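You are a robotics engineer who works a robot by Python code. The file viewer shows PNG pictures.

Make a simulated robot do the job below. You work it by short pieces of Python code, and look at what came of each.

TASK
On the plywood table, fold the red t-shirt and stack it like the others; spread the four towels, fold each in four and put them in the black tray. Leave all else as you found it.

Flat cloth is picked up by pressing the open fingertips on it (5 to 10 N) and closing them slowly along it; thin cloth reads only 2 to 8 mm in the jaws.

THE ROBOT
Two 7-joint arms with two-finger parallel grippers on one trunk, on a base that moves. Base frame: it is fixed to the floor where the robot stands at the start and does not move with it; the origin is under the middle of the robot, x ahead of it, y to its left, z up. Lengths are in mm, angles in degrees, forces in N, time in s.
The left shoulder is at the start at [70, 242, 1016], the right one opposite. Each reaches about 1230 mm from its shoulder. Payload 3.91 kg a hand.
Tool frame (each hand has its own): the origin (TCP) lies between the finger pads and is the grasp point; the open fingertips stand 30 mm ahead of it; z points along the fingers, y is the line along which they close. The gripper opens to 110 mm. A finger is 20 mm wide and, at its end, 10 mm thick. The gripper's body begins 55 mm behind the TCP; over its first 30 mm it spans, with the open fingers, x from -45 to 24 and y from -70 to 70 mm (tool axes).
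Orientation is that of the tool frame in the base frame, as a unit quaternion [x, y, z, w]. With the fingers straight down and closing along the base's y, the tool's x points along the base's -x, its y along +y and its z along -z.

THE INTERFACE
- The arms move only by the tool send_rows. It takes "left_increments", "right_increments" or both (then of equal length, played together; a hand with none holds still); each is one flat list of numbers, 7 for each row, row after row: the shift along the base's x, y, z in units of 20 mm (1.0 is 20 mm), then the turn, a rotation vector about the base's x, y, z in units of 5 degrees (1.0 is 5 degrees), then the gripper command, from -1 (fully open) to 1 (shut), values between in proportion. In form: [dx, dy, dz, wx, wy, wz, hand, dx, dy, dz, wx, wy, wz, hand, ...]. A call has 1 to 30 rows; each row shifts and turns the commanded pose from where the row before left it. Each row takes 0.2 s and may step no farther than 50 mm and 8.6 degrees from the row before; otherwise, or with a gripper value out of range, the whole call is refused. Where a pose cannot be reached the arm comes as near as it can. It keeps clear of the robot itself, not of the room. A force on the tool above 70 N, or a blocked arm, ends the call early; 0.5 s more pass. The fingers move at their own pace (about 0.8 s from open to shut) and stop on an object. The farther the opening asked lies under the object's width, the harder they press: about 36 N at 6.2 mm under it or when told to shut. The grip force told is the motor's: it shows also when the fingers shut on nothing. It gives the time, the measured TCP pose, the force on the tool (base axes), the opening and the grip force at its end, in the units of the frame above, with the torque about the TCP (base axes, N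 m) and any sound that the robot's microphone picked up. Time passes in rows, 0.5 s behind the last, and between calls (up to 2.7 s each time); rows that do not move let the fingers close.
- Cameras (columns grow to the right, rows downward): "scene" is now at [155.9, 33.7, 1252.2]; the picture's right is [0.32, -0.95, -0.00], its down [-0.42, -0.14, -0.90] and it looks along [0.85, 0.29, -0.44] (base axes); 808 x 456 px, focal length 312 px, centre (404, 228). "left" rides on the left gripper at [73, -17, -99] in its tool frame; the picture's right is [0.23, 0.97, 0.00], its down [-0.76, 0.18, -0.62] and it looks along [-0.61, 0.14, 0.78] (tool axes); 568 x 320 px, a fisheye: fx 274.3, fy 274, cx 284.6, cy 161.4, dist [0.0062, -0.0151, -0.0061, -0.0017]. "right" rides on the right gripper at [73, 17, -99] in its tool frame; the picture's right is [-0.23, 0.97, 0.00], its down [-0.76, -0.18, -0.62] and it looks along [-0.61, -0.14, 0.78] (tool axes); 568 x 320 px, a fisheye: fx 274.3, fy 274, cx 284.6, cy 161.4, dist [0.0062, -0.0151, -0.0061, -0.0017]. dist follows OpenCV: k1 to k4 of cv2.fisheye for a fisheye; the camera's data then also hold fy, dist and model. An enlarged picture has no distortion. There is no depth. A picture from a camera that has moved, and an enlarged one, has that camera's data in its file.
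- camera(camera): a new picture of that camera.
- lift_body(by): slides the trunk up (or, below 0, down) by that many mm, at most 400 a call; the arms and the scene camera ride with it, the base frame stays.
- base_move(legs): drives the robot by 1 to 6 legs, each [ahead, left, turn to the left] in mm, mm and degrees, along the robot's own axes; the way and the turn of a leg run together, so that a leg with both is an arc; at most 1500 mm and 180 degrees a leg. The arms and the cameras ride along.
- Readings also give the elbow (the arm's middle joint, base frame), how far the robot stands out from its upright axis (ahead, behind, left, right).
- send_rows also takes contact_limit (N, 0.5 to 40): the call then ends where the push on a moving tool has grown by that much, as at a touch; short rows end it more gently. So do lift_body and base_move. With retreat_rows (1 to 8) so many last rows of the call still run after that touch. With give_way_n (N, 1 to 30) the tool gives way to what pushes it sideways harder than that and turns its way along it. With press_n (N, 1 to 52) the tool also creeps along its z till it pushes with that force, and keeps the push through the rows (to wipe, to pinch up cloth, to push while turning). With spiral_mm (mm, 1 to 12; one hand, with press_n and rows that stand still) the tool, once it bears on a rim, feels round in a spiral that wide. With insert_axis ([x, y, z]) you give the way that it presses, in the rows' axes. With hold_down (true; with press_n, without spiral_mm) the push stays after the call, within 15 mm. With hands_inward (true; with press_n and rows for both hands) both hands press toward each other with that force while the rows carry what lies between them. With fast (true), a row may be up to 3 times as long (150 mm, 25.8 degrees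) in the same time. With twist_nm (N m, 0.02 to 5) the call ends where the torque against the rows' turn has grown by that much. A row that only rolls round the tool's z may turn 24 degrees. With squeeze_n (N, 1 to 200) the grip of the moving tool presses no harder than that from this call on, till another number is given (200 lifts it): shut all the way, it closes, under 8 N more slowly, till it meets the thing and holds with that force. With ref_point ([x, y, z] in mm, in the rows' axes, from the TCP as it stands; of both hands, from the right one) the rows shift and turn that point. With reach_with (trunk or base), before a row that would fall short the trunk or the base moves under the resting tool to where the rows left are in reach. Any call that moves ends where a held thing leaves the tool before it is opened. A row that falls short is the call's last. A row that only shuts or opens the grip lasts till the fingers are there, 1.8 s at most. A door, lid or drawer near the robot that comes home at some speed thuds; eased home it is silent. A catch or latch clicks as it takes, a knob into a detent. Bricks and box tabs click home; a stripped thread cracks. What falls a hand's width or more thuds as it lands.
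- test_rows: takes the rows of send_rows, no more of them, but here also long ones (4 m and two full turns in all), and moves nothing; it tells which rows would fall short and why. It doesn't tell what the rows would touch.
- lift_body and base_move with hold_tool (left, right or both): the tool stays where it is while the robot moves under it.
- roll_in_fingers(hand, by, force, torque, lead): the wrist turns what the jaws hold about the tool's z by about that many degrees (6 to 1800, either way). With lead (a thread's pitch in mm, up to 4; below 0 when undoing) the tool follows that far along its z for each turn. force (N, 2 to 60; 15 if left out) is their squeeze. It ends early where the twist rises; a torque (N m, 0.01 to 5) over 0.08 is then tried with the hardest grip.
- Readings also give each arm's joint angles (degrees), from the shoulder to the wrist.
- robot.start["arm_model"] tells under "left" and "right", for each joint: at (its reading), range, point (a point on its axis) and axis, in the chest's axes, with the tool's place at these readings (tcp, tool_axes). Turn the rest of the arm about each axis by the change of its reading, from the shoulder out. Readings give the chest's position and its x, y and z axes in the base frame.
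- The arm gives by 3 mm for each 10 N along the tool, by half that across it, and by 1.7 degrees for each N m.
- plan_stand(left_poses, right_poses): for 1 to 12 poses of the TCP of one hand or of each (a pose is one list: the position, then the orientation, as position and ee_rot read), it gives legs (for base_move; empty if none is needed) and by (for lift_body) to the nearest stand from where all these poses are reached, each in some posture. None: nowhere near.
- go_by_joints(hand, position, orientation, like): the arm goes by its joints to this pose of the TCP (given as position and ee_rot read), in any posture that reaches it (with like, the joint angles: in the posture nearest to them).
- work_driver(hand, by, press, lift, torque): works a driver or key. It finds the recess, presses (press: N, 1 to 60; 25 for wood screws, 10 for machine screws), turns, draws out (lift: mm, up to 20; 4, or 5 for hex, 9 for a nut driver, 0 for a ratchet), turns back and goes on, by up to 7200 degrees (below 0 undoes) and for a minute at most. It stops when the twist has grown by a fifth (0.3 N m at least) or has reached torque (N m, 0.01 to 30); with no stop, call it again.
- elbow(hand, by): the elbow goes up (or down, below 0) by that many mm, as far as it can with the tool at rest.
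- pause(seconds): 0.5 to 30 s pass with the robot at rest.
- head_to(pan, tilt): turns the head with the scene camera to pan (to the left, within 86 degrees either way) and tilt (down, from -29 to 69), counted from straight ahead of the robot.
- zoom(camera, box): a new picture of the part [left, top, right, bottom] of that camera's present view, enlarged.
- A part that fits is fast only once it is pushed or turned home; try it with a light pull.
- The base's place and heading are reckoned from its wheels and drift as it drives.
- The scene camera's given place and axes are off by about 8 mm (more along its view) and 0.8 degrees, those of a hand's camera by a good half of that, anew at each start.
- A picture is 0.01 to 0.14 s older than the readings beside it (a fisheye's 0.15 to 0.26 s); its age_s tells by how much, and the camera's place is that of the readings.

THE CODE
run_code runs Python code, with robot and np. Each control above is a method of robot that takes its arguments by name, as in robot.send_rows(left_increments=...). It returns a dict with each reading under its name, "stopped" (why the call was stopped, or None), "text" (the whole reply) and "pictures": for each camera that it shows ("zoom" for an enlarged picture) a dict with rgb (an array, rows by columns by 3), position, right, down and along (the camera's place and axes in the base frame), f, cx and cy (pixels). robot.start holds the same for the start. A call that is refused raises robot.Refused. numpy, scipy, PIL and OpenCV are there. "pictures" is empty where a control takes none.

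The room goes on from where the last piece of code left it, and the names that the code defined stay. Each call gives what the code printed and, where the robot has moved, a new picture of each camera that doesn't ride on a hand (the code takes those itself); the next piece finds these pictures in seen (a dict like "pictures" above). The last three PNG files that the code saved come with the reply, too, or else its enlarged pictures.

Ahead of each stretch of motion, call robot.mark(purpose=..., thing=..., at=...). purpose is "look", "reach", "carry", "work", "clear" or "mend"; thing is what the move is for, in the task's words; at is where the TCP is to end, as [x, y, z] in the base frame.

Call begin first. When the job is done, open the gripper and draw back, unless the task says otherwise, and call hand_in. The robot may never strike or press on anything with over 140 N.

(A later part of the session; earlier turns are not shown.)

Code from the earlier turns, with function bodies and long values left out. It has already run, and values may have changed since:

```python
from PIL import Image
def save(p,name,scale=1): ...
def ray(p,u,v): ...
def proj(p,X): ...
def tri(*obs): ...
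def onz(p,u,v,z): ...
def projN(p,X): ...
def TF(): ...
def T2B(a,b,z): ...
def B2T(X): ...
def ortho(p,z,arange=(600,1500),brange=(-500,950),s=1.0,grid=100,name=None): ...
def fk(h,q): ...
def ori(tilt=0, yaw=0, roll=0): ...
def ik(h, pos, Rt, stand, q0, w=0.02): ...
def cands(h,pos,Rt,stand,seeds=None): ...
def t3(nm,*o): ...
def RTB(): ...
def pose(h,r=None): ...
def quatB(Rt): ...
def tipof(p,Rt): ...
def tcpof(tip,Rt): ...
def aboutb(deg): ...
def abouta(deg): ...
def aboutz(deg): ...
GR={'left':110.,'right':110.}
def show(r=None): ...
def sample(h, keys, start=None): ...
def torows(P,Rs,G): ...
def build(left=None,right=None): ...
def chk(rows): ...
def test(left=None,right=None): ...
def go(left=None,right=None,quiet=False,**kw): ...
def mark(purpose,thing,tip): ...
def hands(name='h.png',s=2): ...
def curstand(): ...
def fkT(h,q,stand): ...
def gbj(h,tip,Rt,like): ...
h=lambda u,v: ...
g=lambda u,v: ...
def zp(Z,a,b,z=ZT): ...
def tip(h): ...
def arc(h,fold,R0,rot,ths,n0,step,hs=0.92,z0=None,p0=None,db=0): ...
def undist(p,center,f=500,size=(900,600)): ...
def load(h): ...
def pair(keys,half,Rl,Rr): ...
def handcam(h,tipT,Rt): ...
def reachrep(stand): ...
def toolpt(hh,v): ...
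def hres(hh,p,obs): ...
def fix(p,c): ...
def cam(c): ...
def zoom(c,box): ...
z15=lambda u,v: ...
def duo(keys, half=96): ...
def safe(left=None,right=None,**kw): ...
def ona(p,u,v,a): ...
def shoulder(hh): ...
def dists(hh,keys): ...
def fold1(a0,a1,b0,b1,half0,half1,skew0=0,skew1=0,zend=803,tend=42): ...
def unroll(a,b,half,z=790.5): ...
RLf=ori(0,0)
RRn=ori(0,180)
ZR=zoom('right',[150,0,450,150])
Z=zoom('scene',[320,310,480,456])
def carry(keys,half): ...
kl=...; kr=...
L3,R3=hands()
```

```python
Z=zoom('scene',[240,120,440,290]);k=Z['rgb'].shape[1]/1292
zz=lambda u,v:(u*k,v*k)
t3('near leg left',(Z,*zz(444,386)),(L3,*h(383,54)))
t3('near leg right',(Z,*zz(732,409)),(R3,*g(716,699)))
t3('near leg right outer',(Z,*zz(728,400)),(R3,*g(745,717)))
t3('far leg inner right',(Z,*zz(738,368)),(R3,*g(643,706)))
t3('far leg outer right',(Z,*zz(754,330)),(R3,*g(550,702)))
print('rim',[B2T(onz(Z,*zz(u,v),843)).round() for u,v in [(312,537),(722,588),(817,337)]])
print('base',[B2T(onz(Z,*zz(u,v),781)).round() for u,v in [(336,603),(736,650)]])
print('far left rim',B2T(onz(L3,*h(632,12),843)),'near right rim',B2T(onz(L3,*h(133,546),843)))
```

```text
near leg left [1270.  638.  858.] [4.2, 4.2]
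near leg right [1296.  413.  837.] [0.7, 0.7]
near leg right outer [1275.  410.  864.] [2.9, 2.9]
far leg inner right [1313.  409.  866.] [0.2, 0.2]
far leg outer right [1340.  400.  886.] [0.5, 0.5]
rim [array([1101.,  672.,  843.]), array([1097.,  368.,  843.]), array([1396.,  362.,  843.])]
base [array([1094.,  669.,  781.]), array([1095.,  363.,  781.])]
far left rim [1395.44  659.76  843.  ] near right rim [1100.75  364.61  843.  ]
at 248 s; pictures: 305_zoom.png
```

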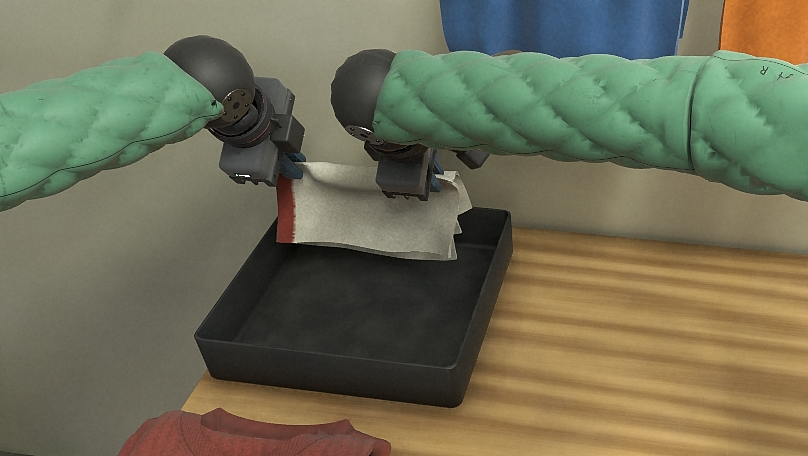

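```python
kl,kr=duo([(3,(1350,514,935),42),(6,(1366,513,898),45),(9,(1342,513,872),45),(12,(1312,513,850),43),(15,(1286,513,822),39),(18,(1270,513,799),35)],half=86.5)
print(dists('right',kr))
mark('carry','white towel, into the black tray',(1253,600,824))
safe(kl,kr)
L3,R3=hands()
save(zoom('scene',[240,140,440,290]),'a.png',1.6)
```

```text
[935. 946. 956. 962. 969. 975. 979. 978. 973. 967. 963. 958. 953. 951. 949. 948. 949. 949. 950.]
t 251.9 stopped: None
left tip [1270.1  598.5  803.3] z [ 0.58 -0.01 -0.81] F [1.4 0.1 6.3] open 7.8 gf 26.2 q [64, 44, -83, 75, 54, -43, -55] elb [ 682.  760. 1137.]
right tip [1269.7  426.7  800.6] z [ 0.57 -0.   -0.82] F [0.9 1.9 2.1] open 8.1 gf 26.3 q [74, 0, -104, 58, 46, -62, -5] elb [ 937.   -5. 1162.]
["left joints allow a turn about the tool's z of: [150.0, -300.0]", "right joints allow a turn about the tool's z of: [210.0, -170.0]"]
at 252 s; pictures: scene, h.png, a.png
```

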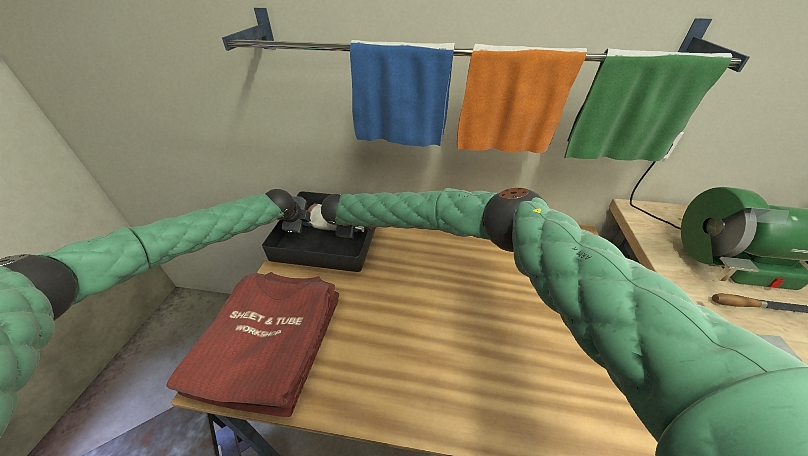

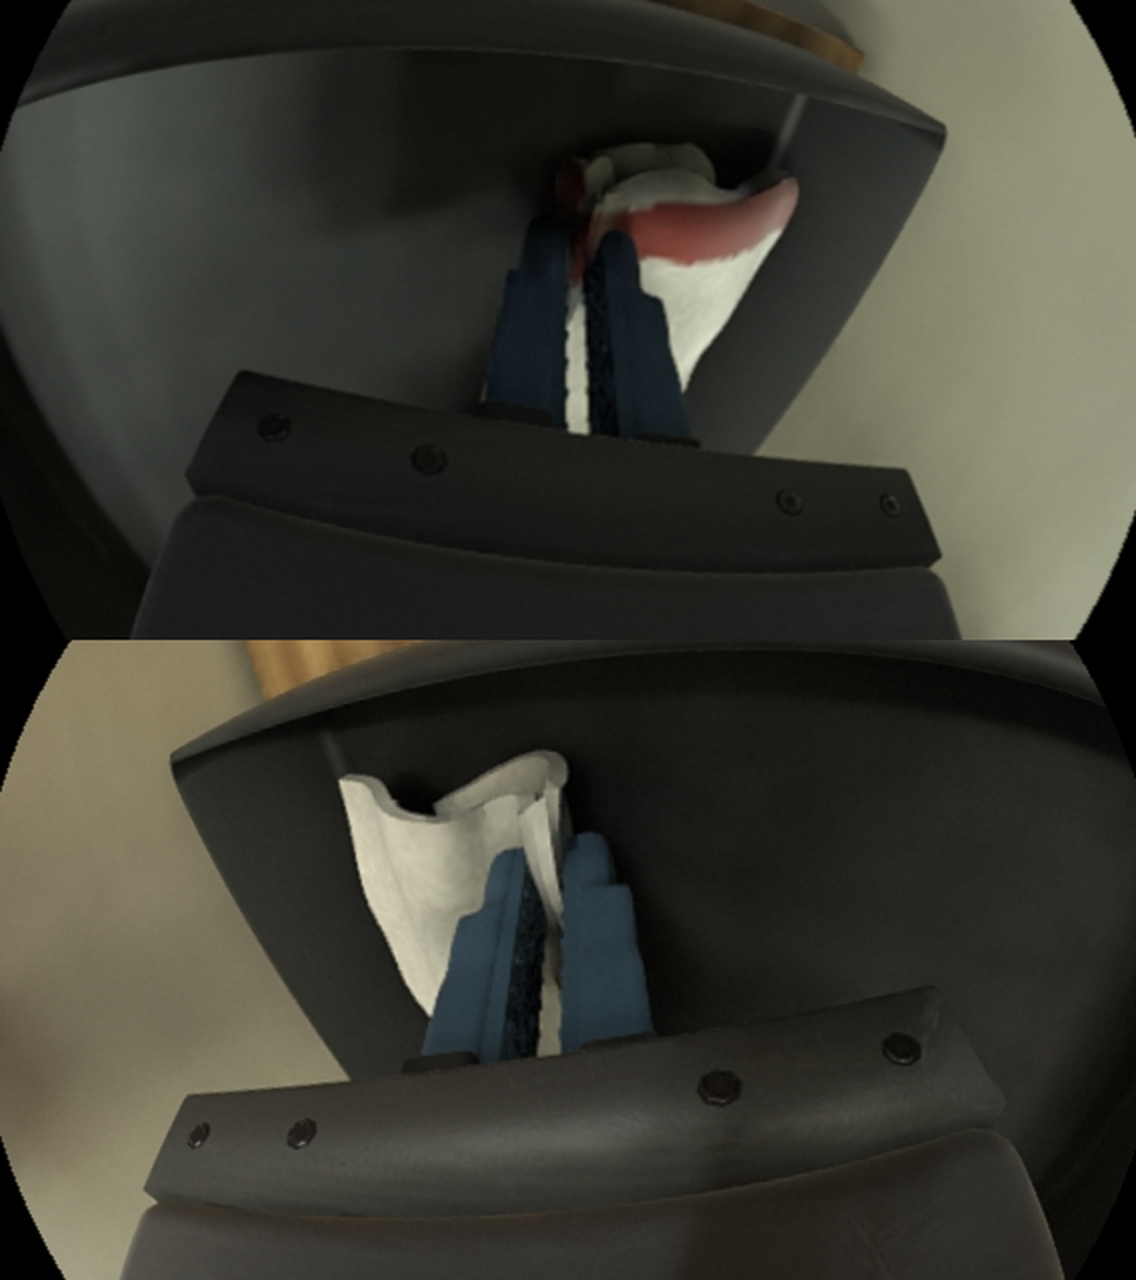

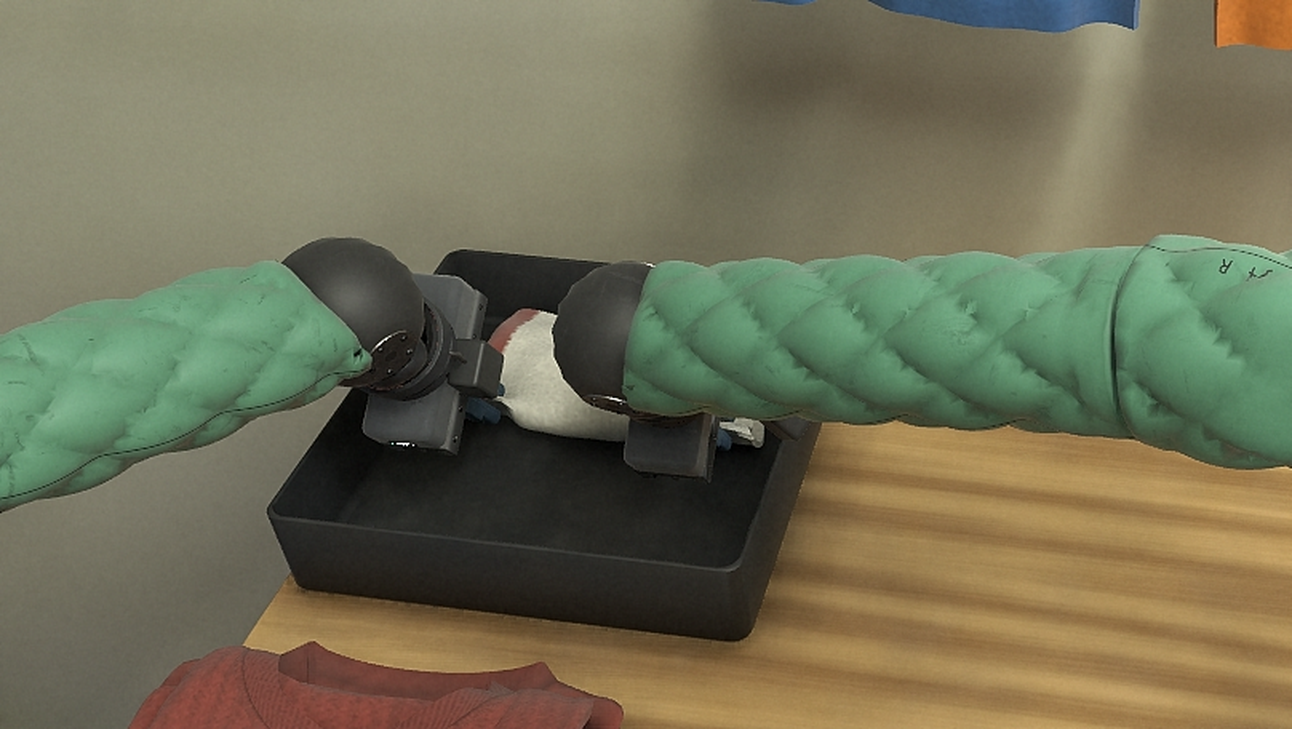

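```python
kl,kr=duo([(2,(1264,513,822),33),(6,(1225,513,828),25),(10,(1190,513,822),17),(12,(1182,513,806),15)],half=86.5)
mark('mend','white towel, roll out the tucked half',(1174,600,835))
safe(kl,kr)
L3,R3=hands()
a=zoom('left',[230,20,430,150])['rgb'];b=zoom('right',[140,20,340,150])['rgb'];save({'rgb':np.hstack([a,b])},'a.png',1.3)
```

```text
t 254.9 stopped: None
left tip [1182.2  599.4  805. ] z [ 0.26 -0.   -0.97] F [ 0.9 -0.5  3.4] open 7.3 gf 23.9 q [68, 47, -86, 81, 68, -61, -60] elb [ 671.  780. 1166.]
right tip [1181.4  426.1  805.5] z [ 0.26  0.   -0.97] F [-0.3  1.4  1.8] open 8.1 gf 25.8 q [73, 3, -97, 65, 62, -72, -12] elb [ 941.  -31. 1156.]
["left joints allow a turn about the tool's z of: [110.0, -240.0]", "right joints allow a turn about the tool's z of: [220.0, -160.0]"]
at 255 s; pictures: scene, h.png, a.png
```

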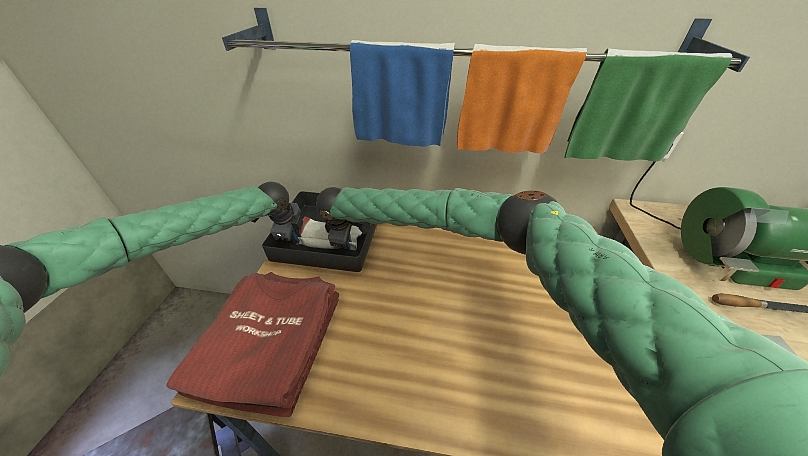

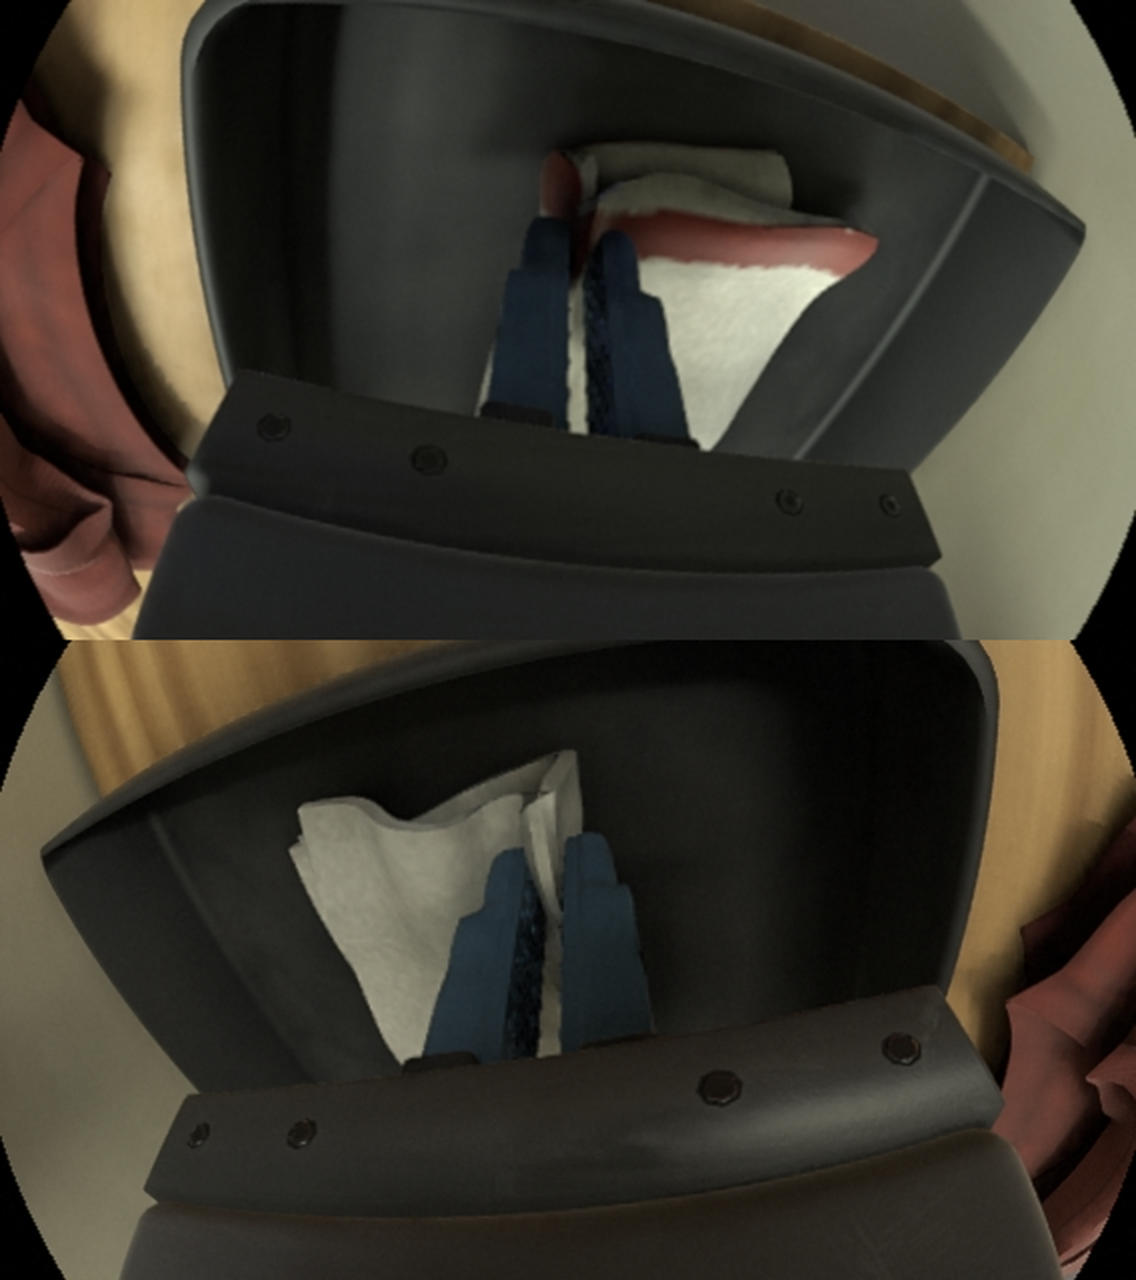

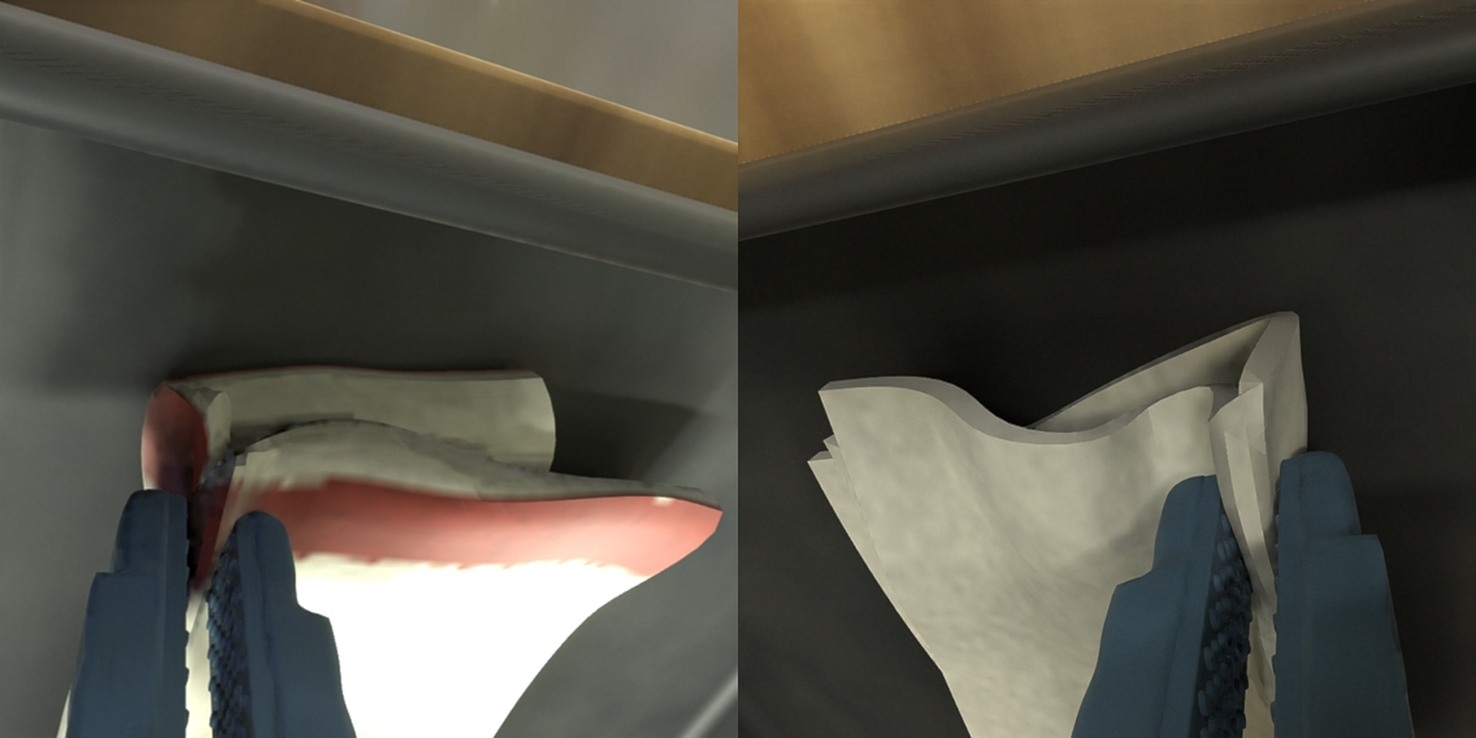

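```python
print(tip('left'), tip('right'), GR)
hands()
p=cam('scene'); save(p,'s.png') if False else None
```

```text
[1182.23  599.38  805.02] [1181.42  426.09  805.55] {'left': np.float64(0.0), 'right': np.float64(0.0)}
at 255 s; pictures: h.png
```

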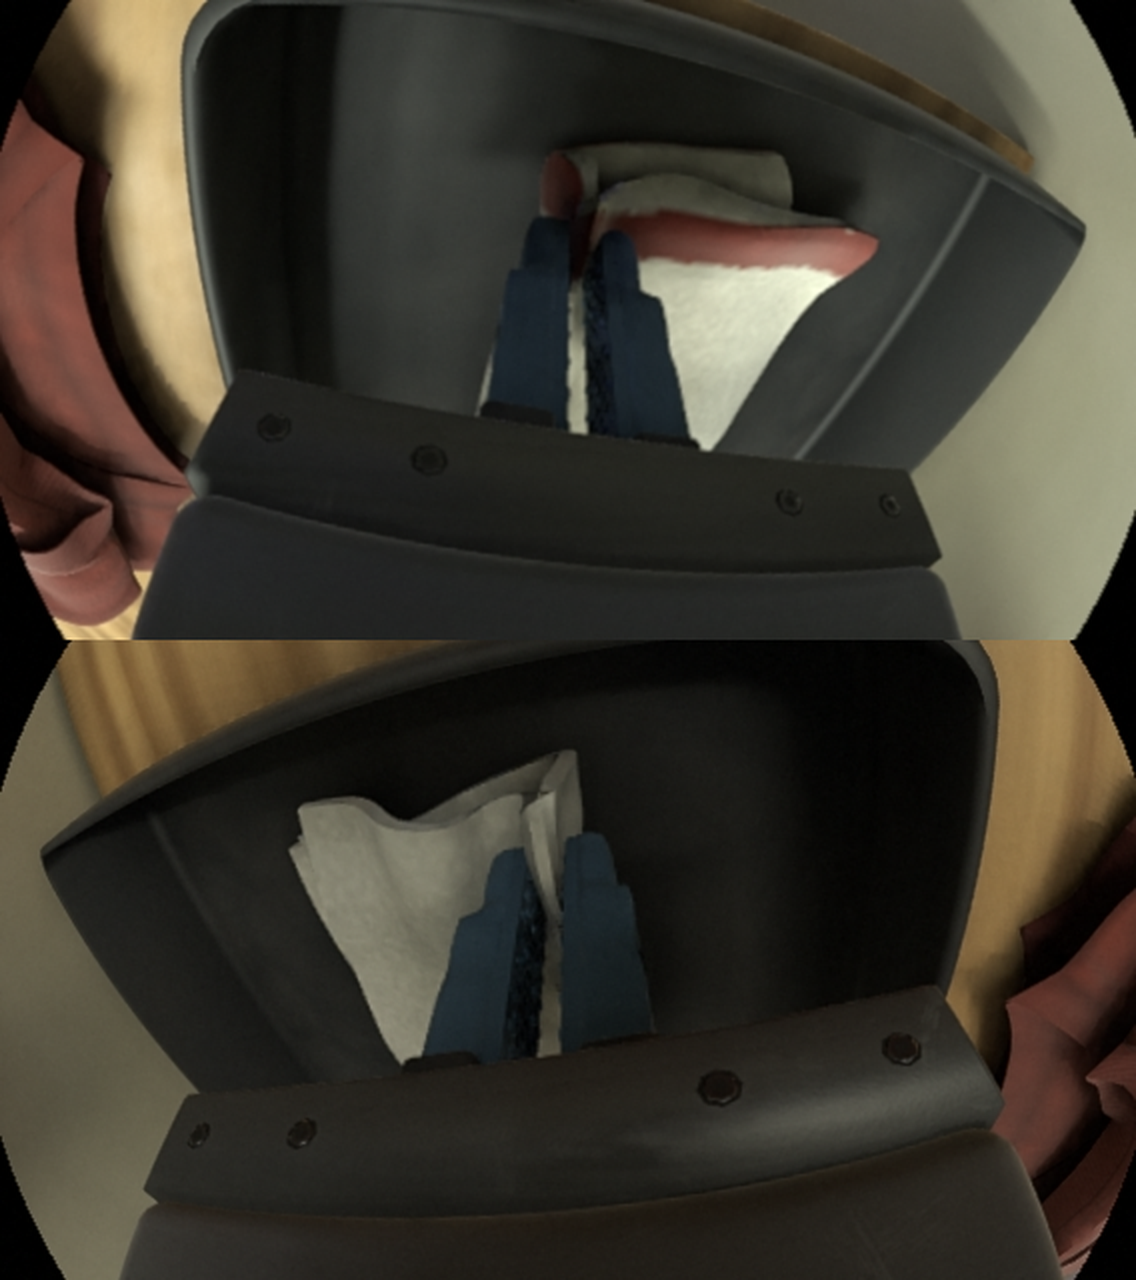

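```python
p=cam('scene'); save(p,'s.png',2)
show()
```

```text
t 254.9 stopped: None
left tip [1182.2  599.4  805. ] z [ 0.26 -0.   -0.97] F [ 0.9 -0.5  3.4] open 7.3 gf 23.9 q [68, 47, -86, 81, 68, -61, -60] elb [ 671.  780. 1166.]
right tip [1181.4  426.1  805.5] z [ 0.26  0.   -0.97] F [-0.3  1.4  1.8] open 8.1 gf 25.8 q [73, 3, -97, 65, 62, -72, -12] elb [ 941.  -31. 1156.]
["left joints allow a turn about the tool's z of: [110.0, -240.0]", "right joints allow a turn about the tool's z of: [220.0, -160.0]"]
at 255 s; pictures: s.png
```

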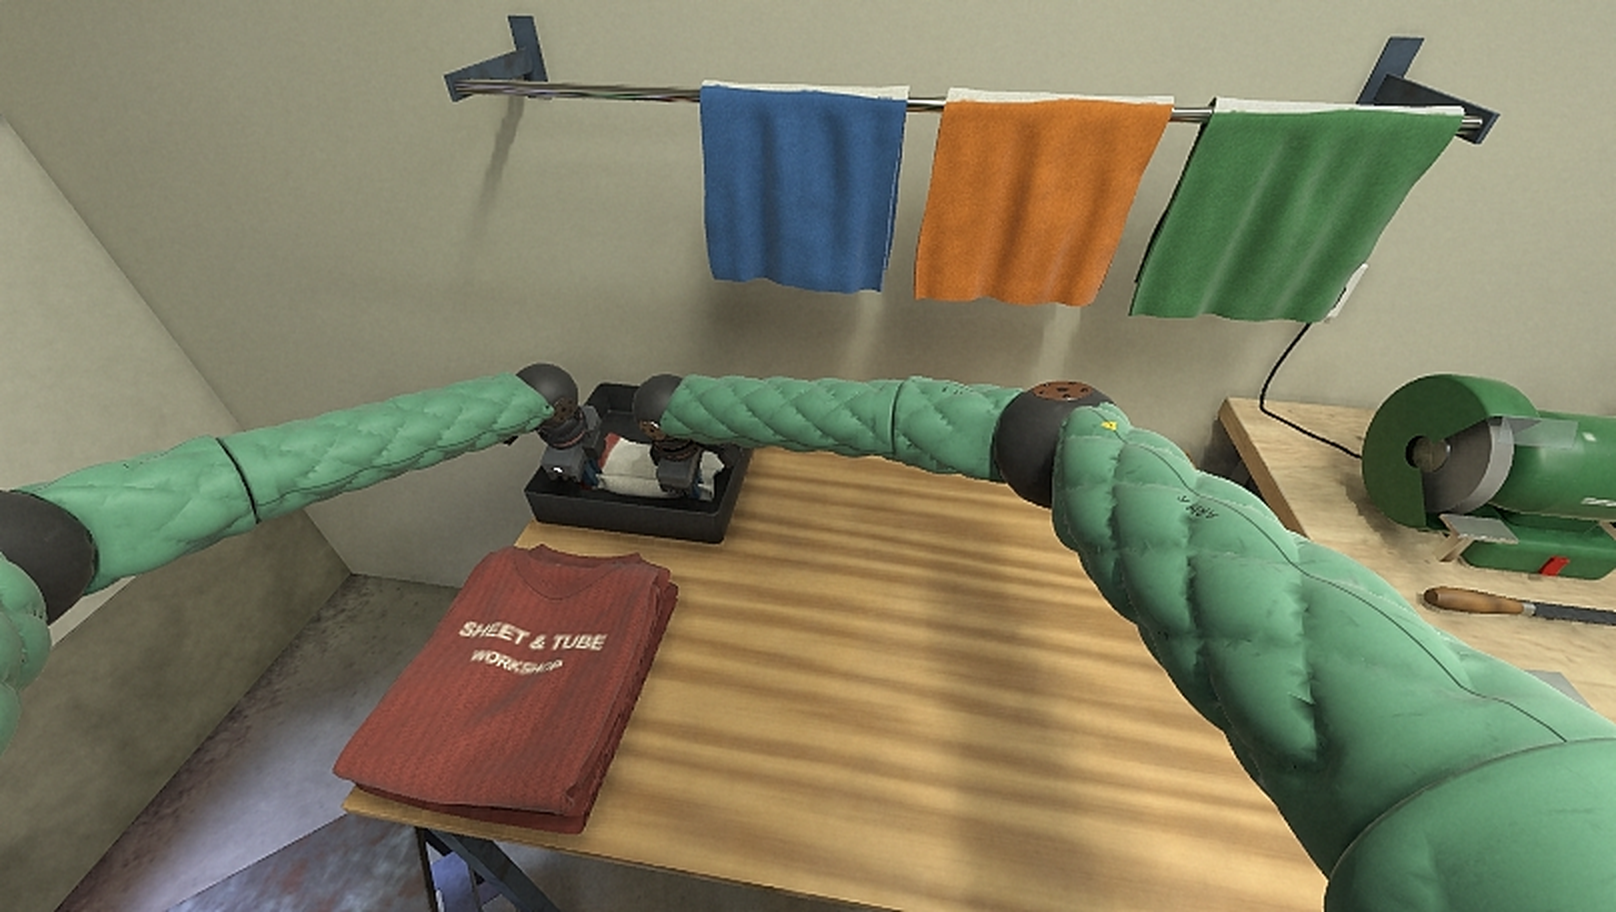

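```python
z=zoom('scene',[250,175,390,280]); save(z,'z.png')
zl=zoom('left',[230,50,460,230]); save(zl,'zl.png')
zr=zoom('right',[120,40,350,220]); save(zr,'zr.png')
```

```text
at 255 s; pictures: z.png, zl.png, zr.png
```

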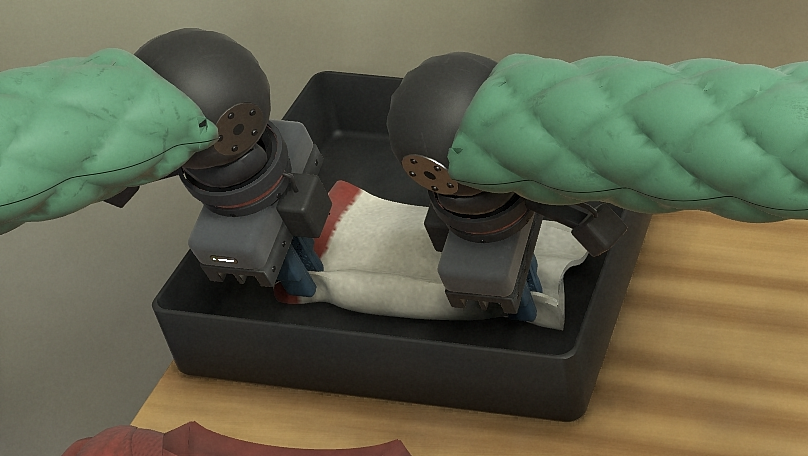

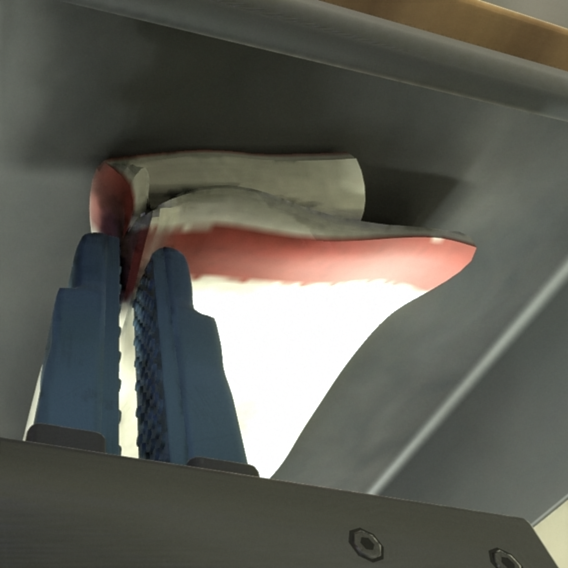

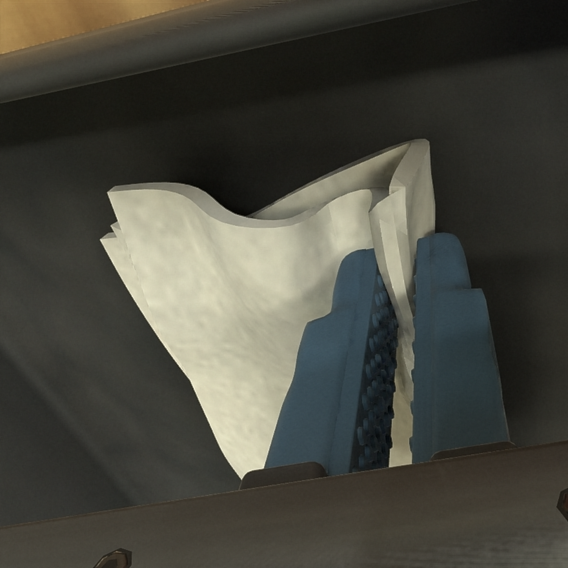

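```python
zl=zoom('left',[345,55,445,140]); 
im=np.asarray(zl['rgb']).astype(float); im=255*(im/255)**0.6
Image.fromarray(im.astype(np.uint8)).resize((1000,int(1000*im.shape[0]/im.shape[1])),Image.LANCZOS).save('zl.png')
L=cam('left');R=cam('right')
for nm,(u,v) in dict(low_top=(783,157),low_bot=(790,200),topc=(877,240),foldtop=(555,155)).items():
    print(nm,[onz(L,*h(u,v),z).tolist() for z in (788,800)])
for nm,(u,v) in dict(topc=(300,805),lowc=(291,850),fold=(575,752)).items():
    print(nm,[onz(R,*g(u,v),z).tolist() for z in (788,800)])
```

```text
low_top [[978.9, 1003.0, 788.0], [967.6, 1003.2, 800.0]]
low_bot [[994.1, 992.5, 788.0], [981.4, 993.6, 800.0]]
topc [[1051.5, 1001.7, 788.0], [1033.8, 1002.0, 800.0]]
foldtop [[911.2, 967.6, 788.0], [905.9, 970.8, 800.0]]
topc [[1079.4, 789.8, 788.0], [1068.2, 782.1, 800.0]]
lowc [[1089.0, 810.8, 788.0], [1076.9, 801.3, 800.0]]
fold [[980.8, 756.8, 788.0], [978.1, 752.0, 800.0]]
at 255 s; pictures: zl.png
```

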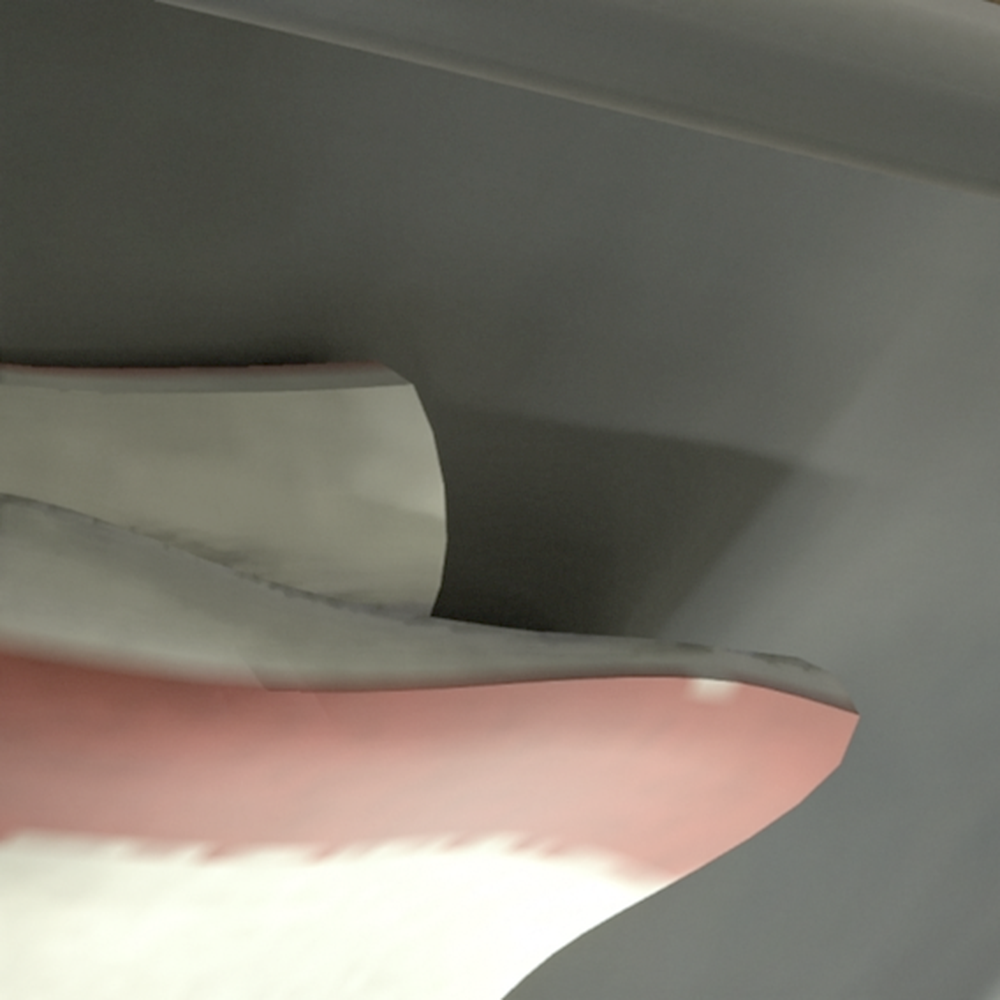

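```python
k=duo([(3,(1215,513,865),16),(6,(1285,513,912),22),(8,(1325,513,918),24)],half=86.7)
print(dists('left',k[0]),dists('right',k[1]))
mark('mend','white towel',(1325,513,918))
safe(*k)
L,R=hands()
z=zoom('scene',[255,150,395,255]); save(z,'z.png')
```

```text
[849. 847. 851. 857. 864. 878. 892. 908. 922.] [924. 922. 925. 930. 936. 947. 959. 972. 985.]
t 257.9 stopped: None
left tip [1323.9  599.6  915.8] z [ 0.4   0.   -0.92] F [-0.1  0.   0. ] open 7.0 gf 23.2 q [74, 38, -82, 66, 70, -60, -67] elb [ 744.  726. 1199.]
right tip [1325.7  426.7  917.1] z [ 0.41 -0.   -0.91] F [ 0.3  1.1 -0.4] open 7.8 gf 25.7 q [80, -2, -94, 49, 62, -69, -24] elb [ 946.   13. 1218.]
["left joints allow a turn about the tool's z of: [100.0, -250.0]", "right joints allow a turn about the tool's z of: [210.0, -140.0]"]
at 259 s; pictures: scene, h.png, z.png
```

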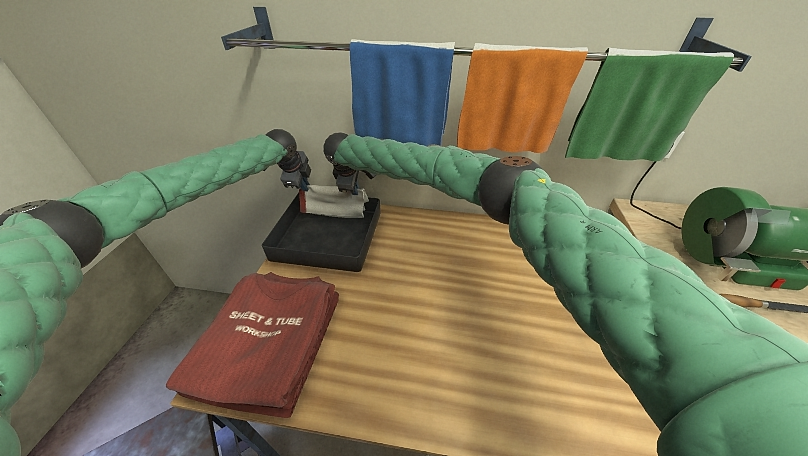

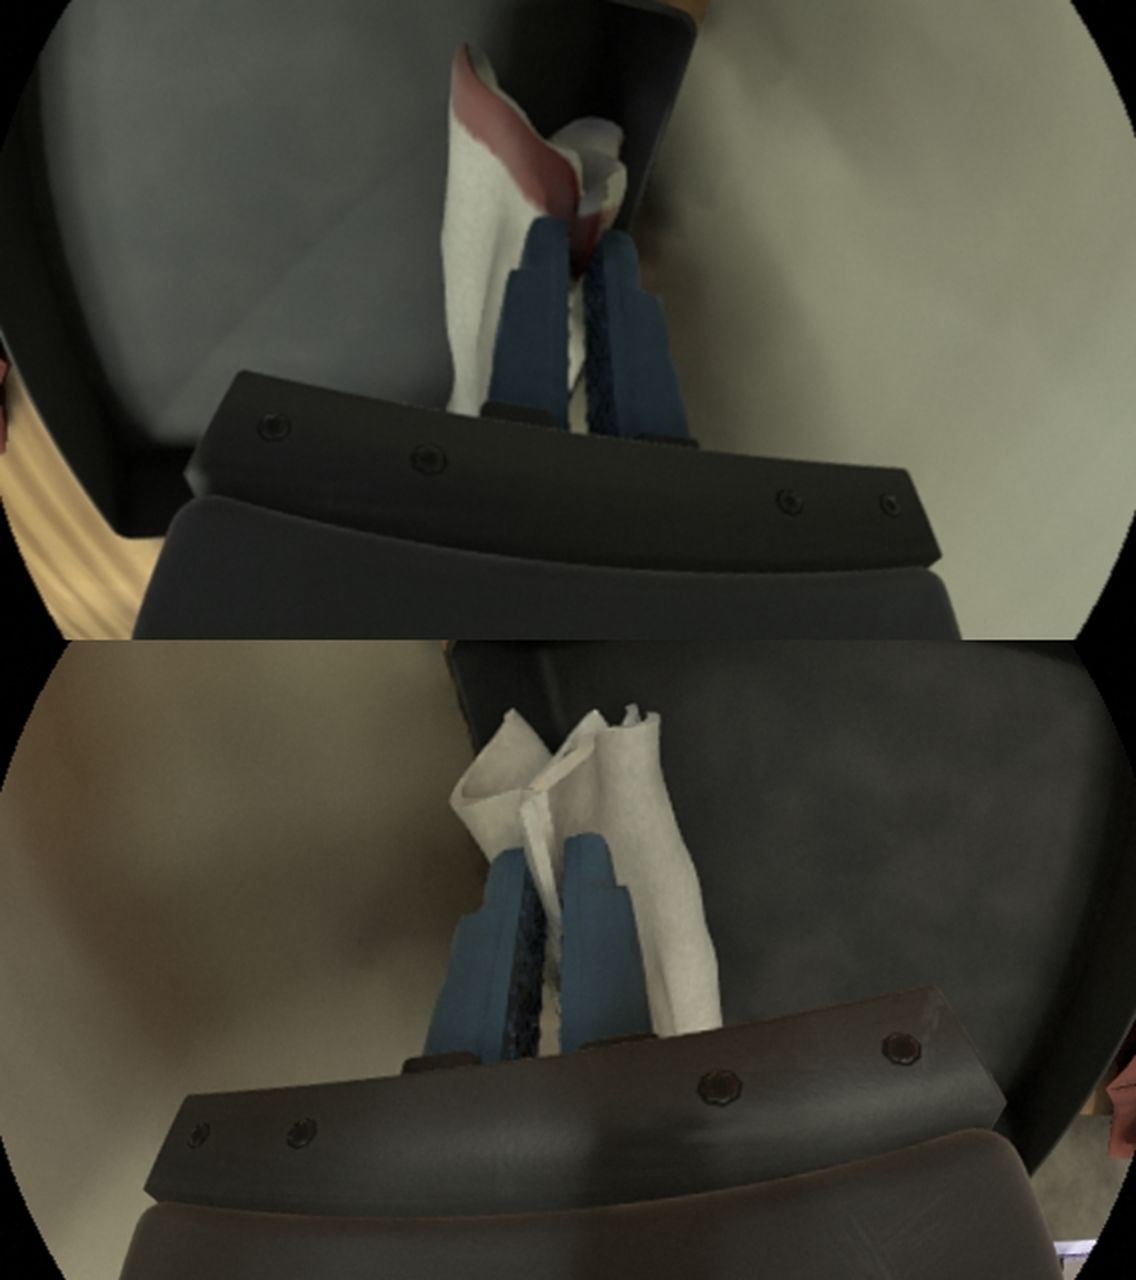

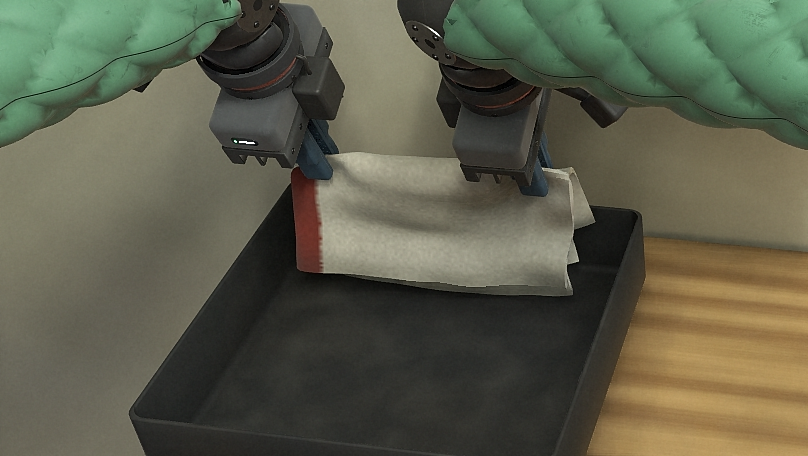

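```python
t3('near-left',(z,298,271),(L,*h(462,45)))
t3('near-right',(z,572,294),(R,*g(657,715)))
t3('far-right outer',(z,595,221),(R,*g(512,711)))
t3('far-right inner',(z,578,262),(R,*g(597,711)))
# tray inner floor corner & rim
for nm,(u,v) in dict(rimFR=(640,212),rimNL=(131,411)).items(): print(nm,B2T(onz(z,u,v,843)).round())
for nm,(u,v) in dict(floorFR=(612,275),floorL=(197,425)).items(): print(nm,B2T(onz(z,u,v,784)).round())
```

```text
near-left [1308.  635.  817.] [3.7, 3.7]
near-right [1327.  413.  802.] [3.0, 3.0]
far-right outer [1367.  396.  850.] [0.3, 0.3]
far-right inner [1345.  407.  822.] [0.4, 0.4]
rimFR [1394.  363.  843.]
rimNL [1104.  673.  843.]
floorFR [1378.  388.  784.]
floorL [1151.  662.  784.]
at 259 s; pictures: none, as the robot has not moved
```

```python
k=duo([(2,(1322,513,897),20),(4,(1288,513,883),18),(6,(1245,513,868),18),(8,(1208,513,843),20),(10,(1185,513,815),22),(12,(1178,513,803),22)],half=86.7)
mark('carry','white towel',(1178,513,803))
safe(*k)
L,R=hands()
z=zoom('scene',[250,175,390,280]); save(z,'z.png')
```

```text
t 261.8 stopped: None
left tip [1178.4  599.1  805.3] z [ 0.37 -0.   -0.93] F [ 0.6 -0.1  2.9] open 7.3 gf 23.6 q [66, 49, -86, 85, 62, -56, -55] elb [ 649.  794. 1162.]
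right tip [1177.8  426.1  804.3] z [ 0.38  0.   -0.93] F [0.5 1.3 1.4] open 7.8 gf 26.0 q [74, 3, -100, 69, 55, -70, -6] elb [ 943.  -37. 1160.]
["left joints allow a turn about the tool's z of: [120.0, -290.0]", "right joints allow a turn about the tool's z of: [210.0, -170.0]"]
at 262 s; pictures: scene, h.png, z.png
```

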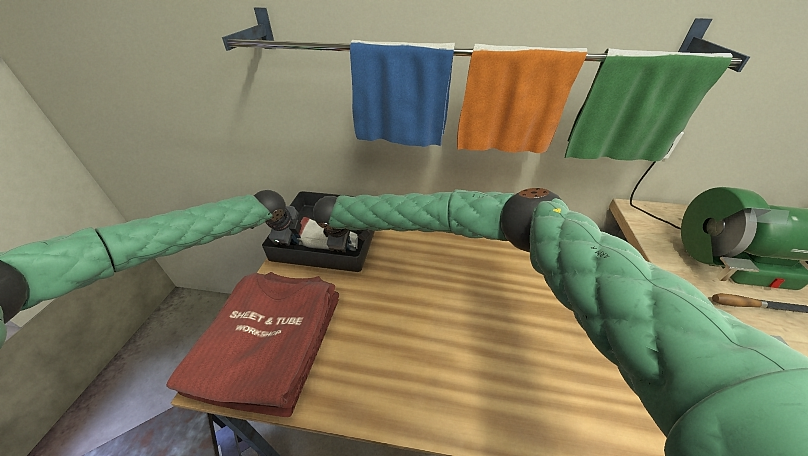

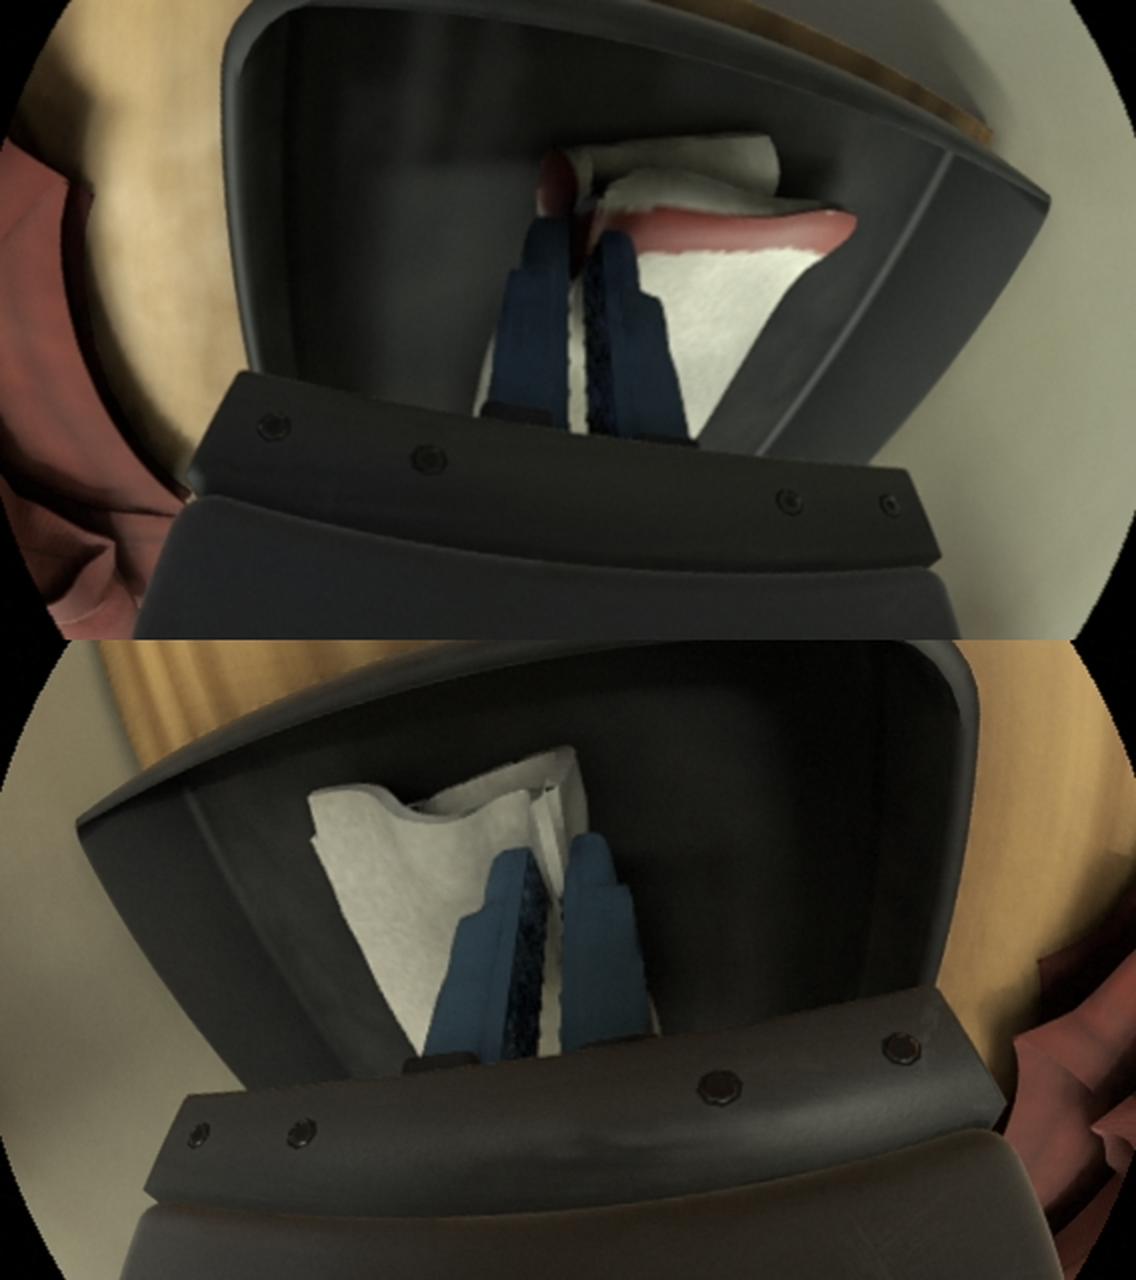

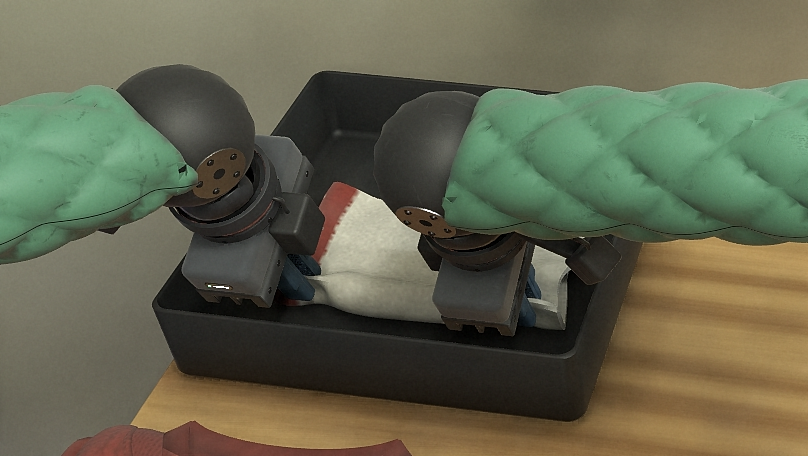

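```python
k=duo([(1,(1178,513,806),22,10),(3,(1172,513,807),20,28),(6,(1160,513,850),18,30),(10,(1150,500,925),30,40)],half=86.7)
mark('clear','white towel',(1150,500,925))
safe(*k)
L,R=hands()
z=zoom('scene',[250,175,390,280]); save(z,'z.png')
```

```text
t 265.2 stopped: None
left tip [1149.6  587.9  923.7] z [ 0.5  -0.   -0.86] F [-0.   0.2  0.1] open 40.0 gf 0.2 q [70, 57, -84, 100, 57, -57, -48] elb [ 603.  834. 1205.]
right tip [1149.3  412.8  925.3] z [ 0.5  -0.   -0.87] F [0.4 1.  0.3] open 40.6 gf 0.1 q [82, 8, -100, 85, 51, -78, 3] elb [ 964.  -78. 1231.]
["left joints allow a turn about the tool's z of: [130.0, -290.0]", "right joints allow a turn about the tool's z of: [220.0, -190.0]"]
at 265 s; pictures: scene, h.png, z.png
```

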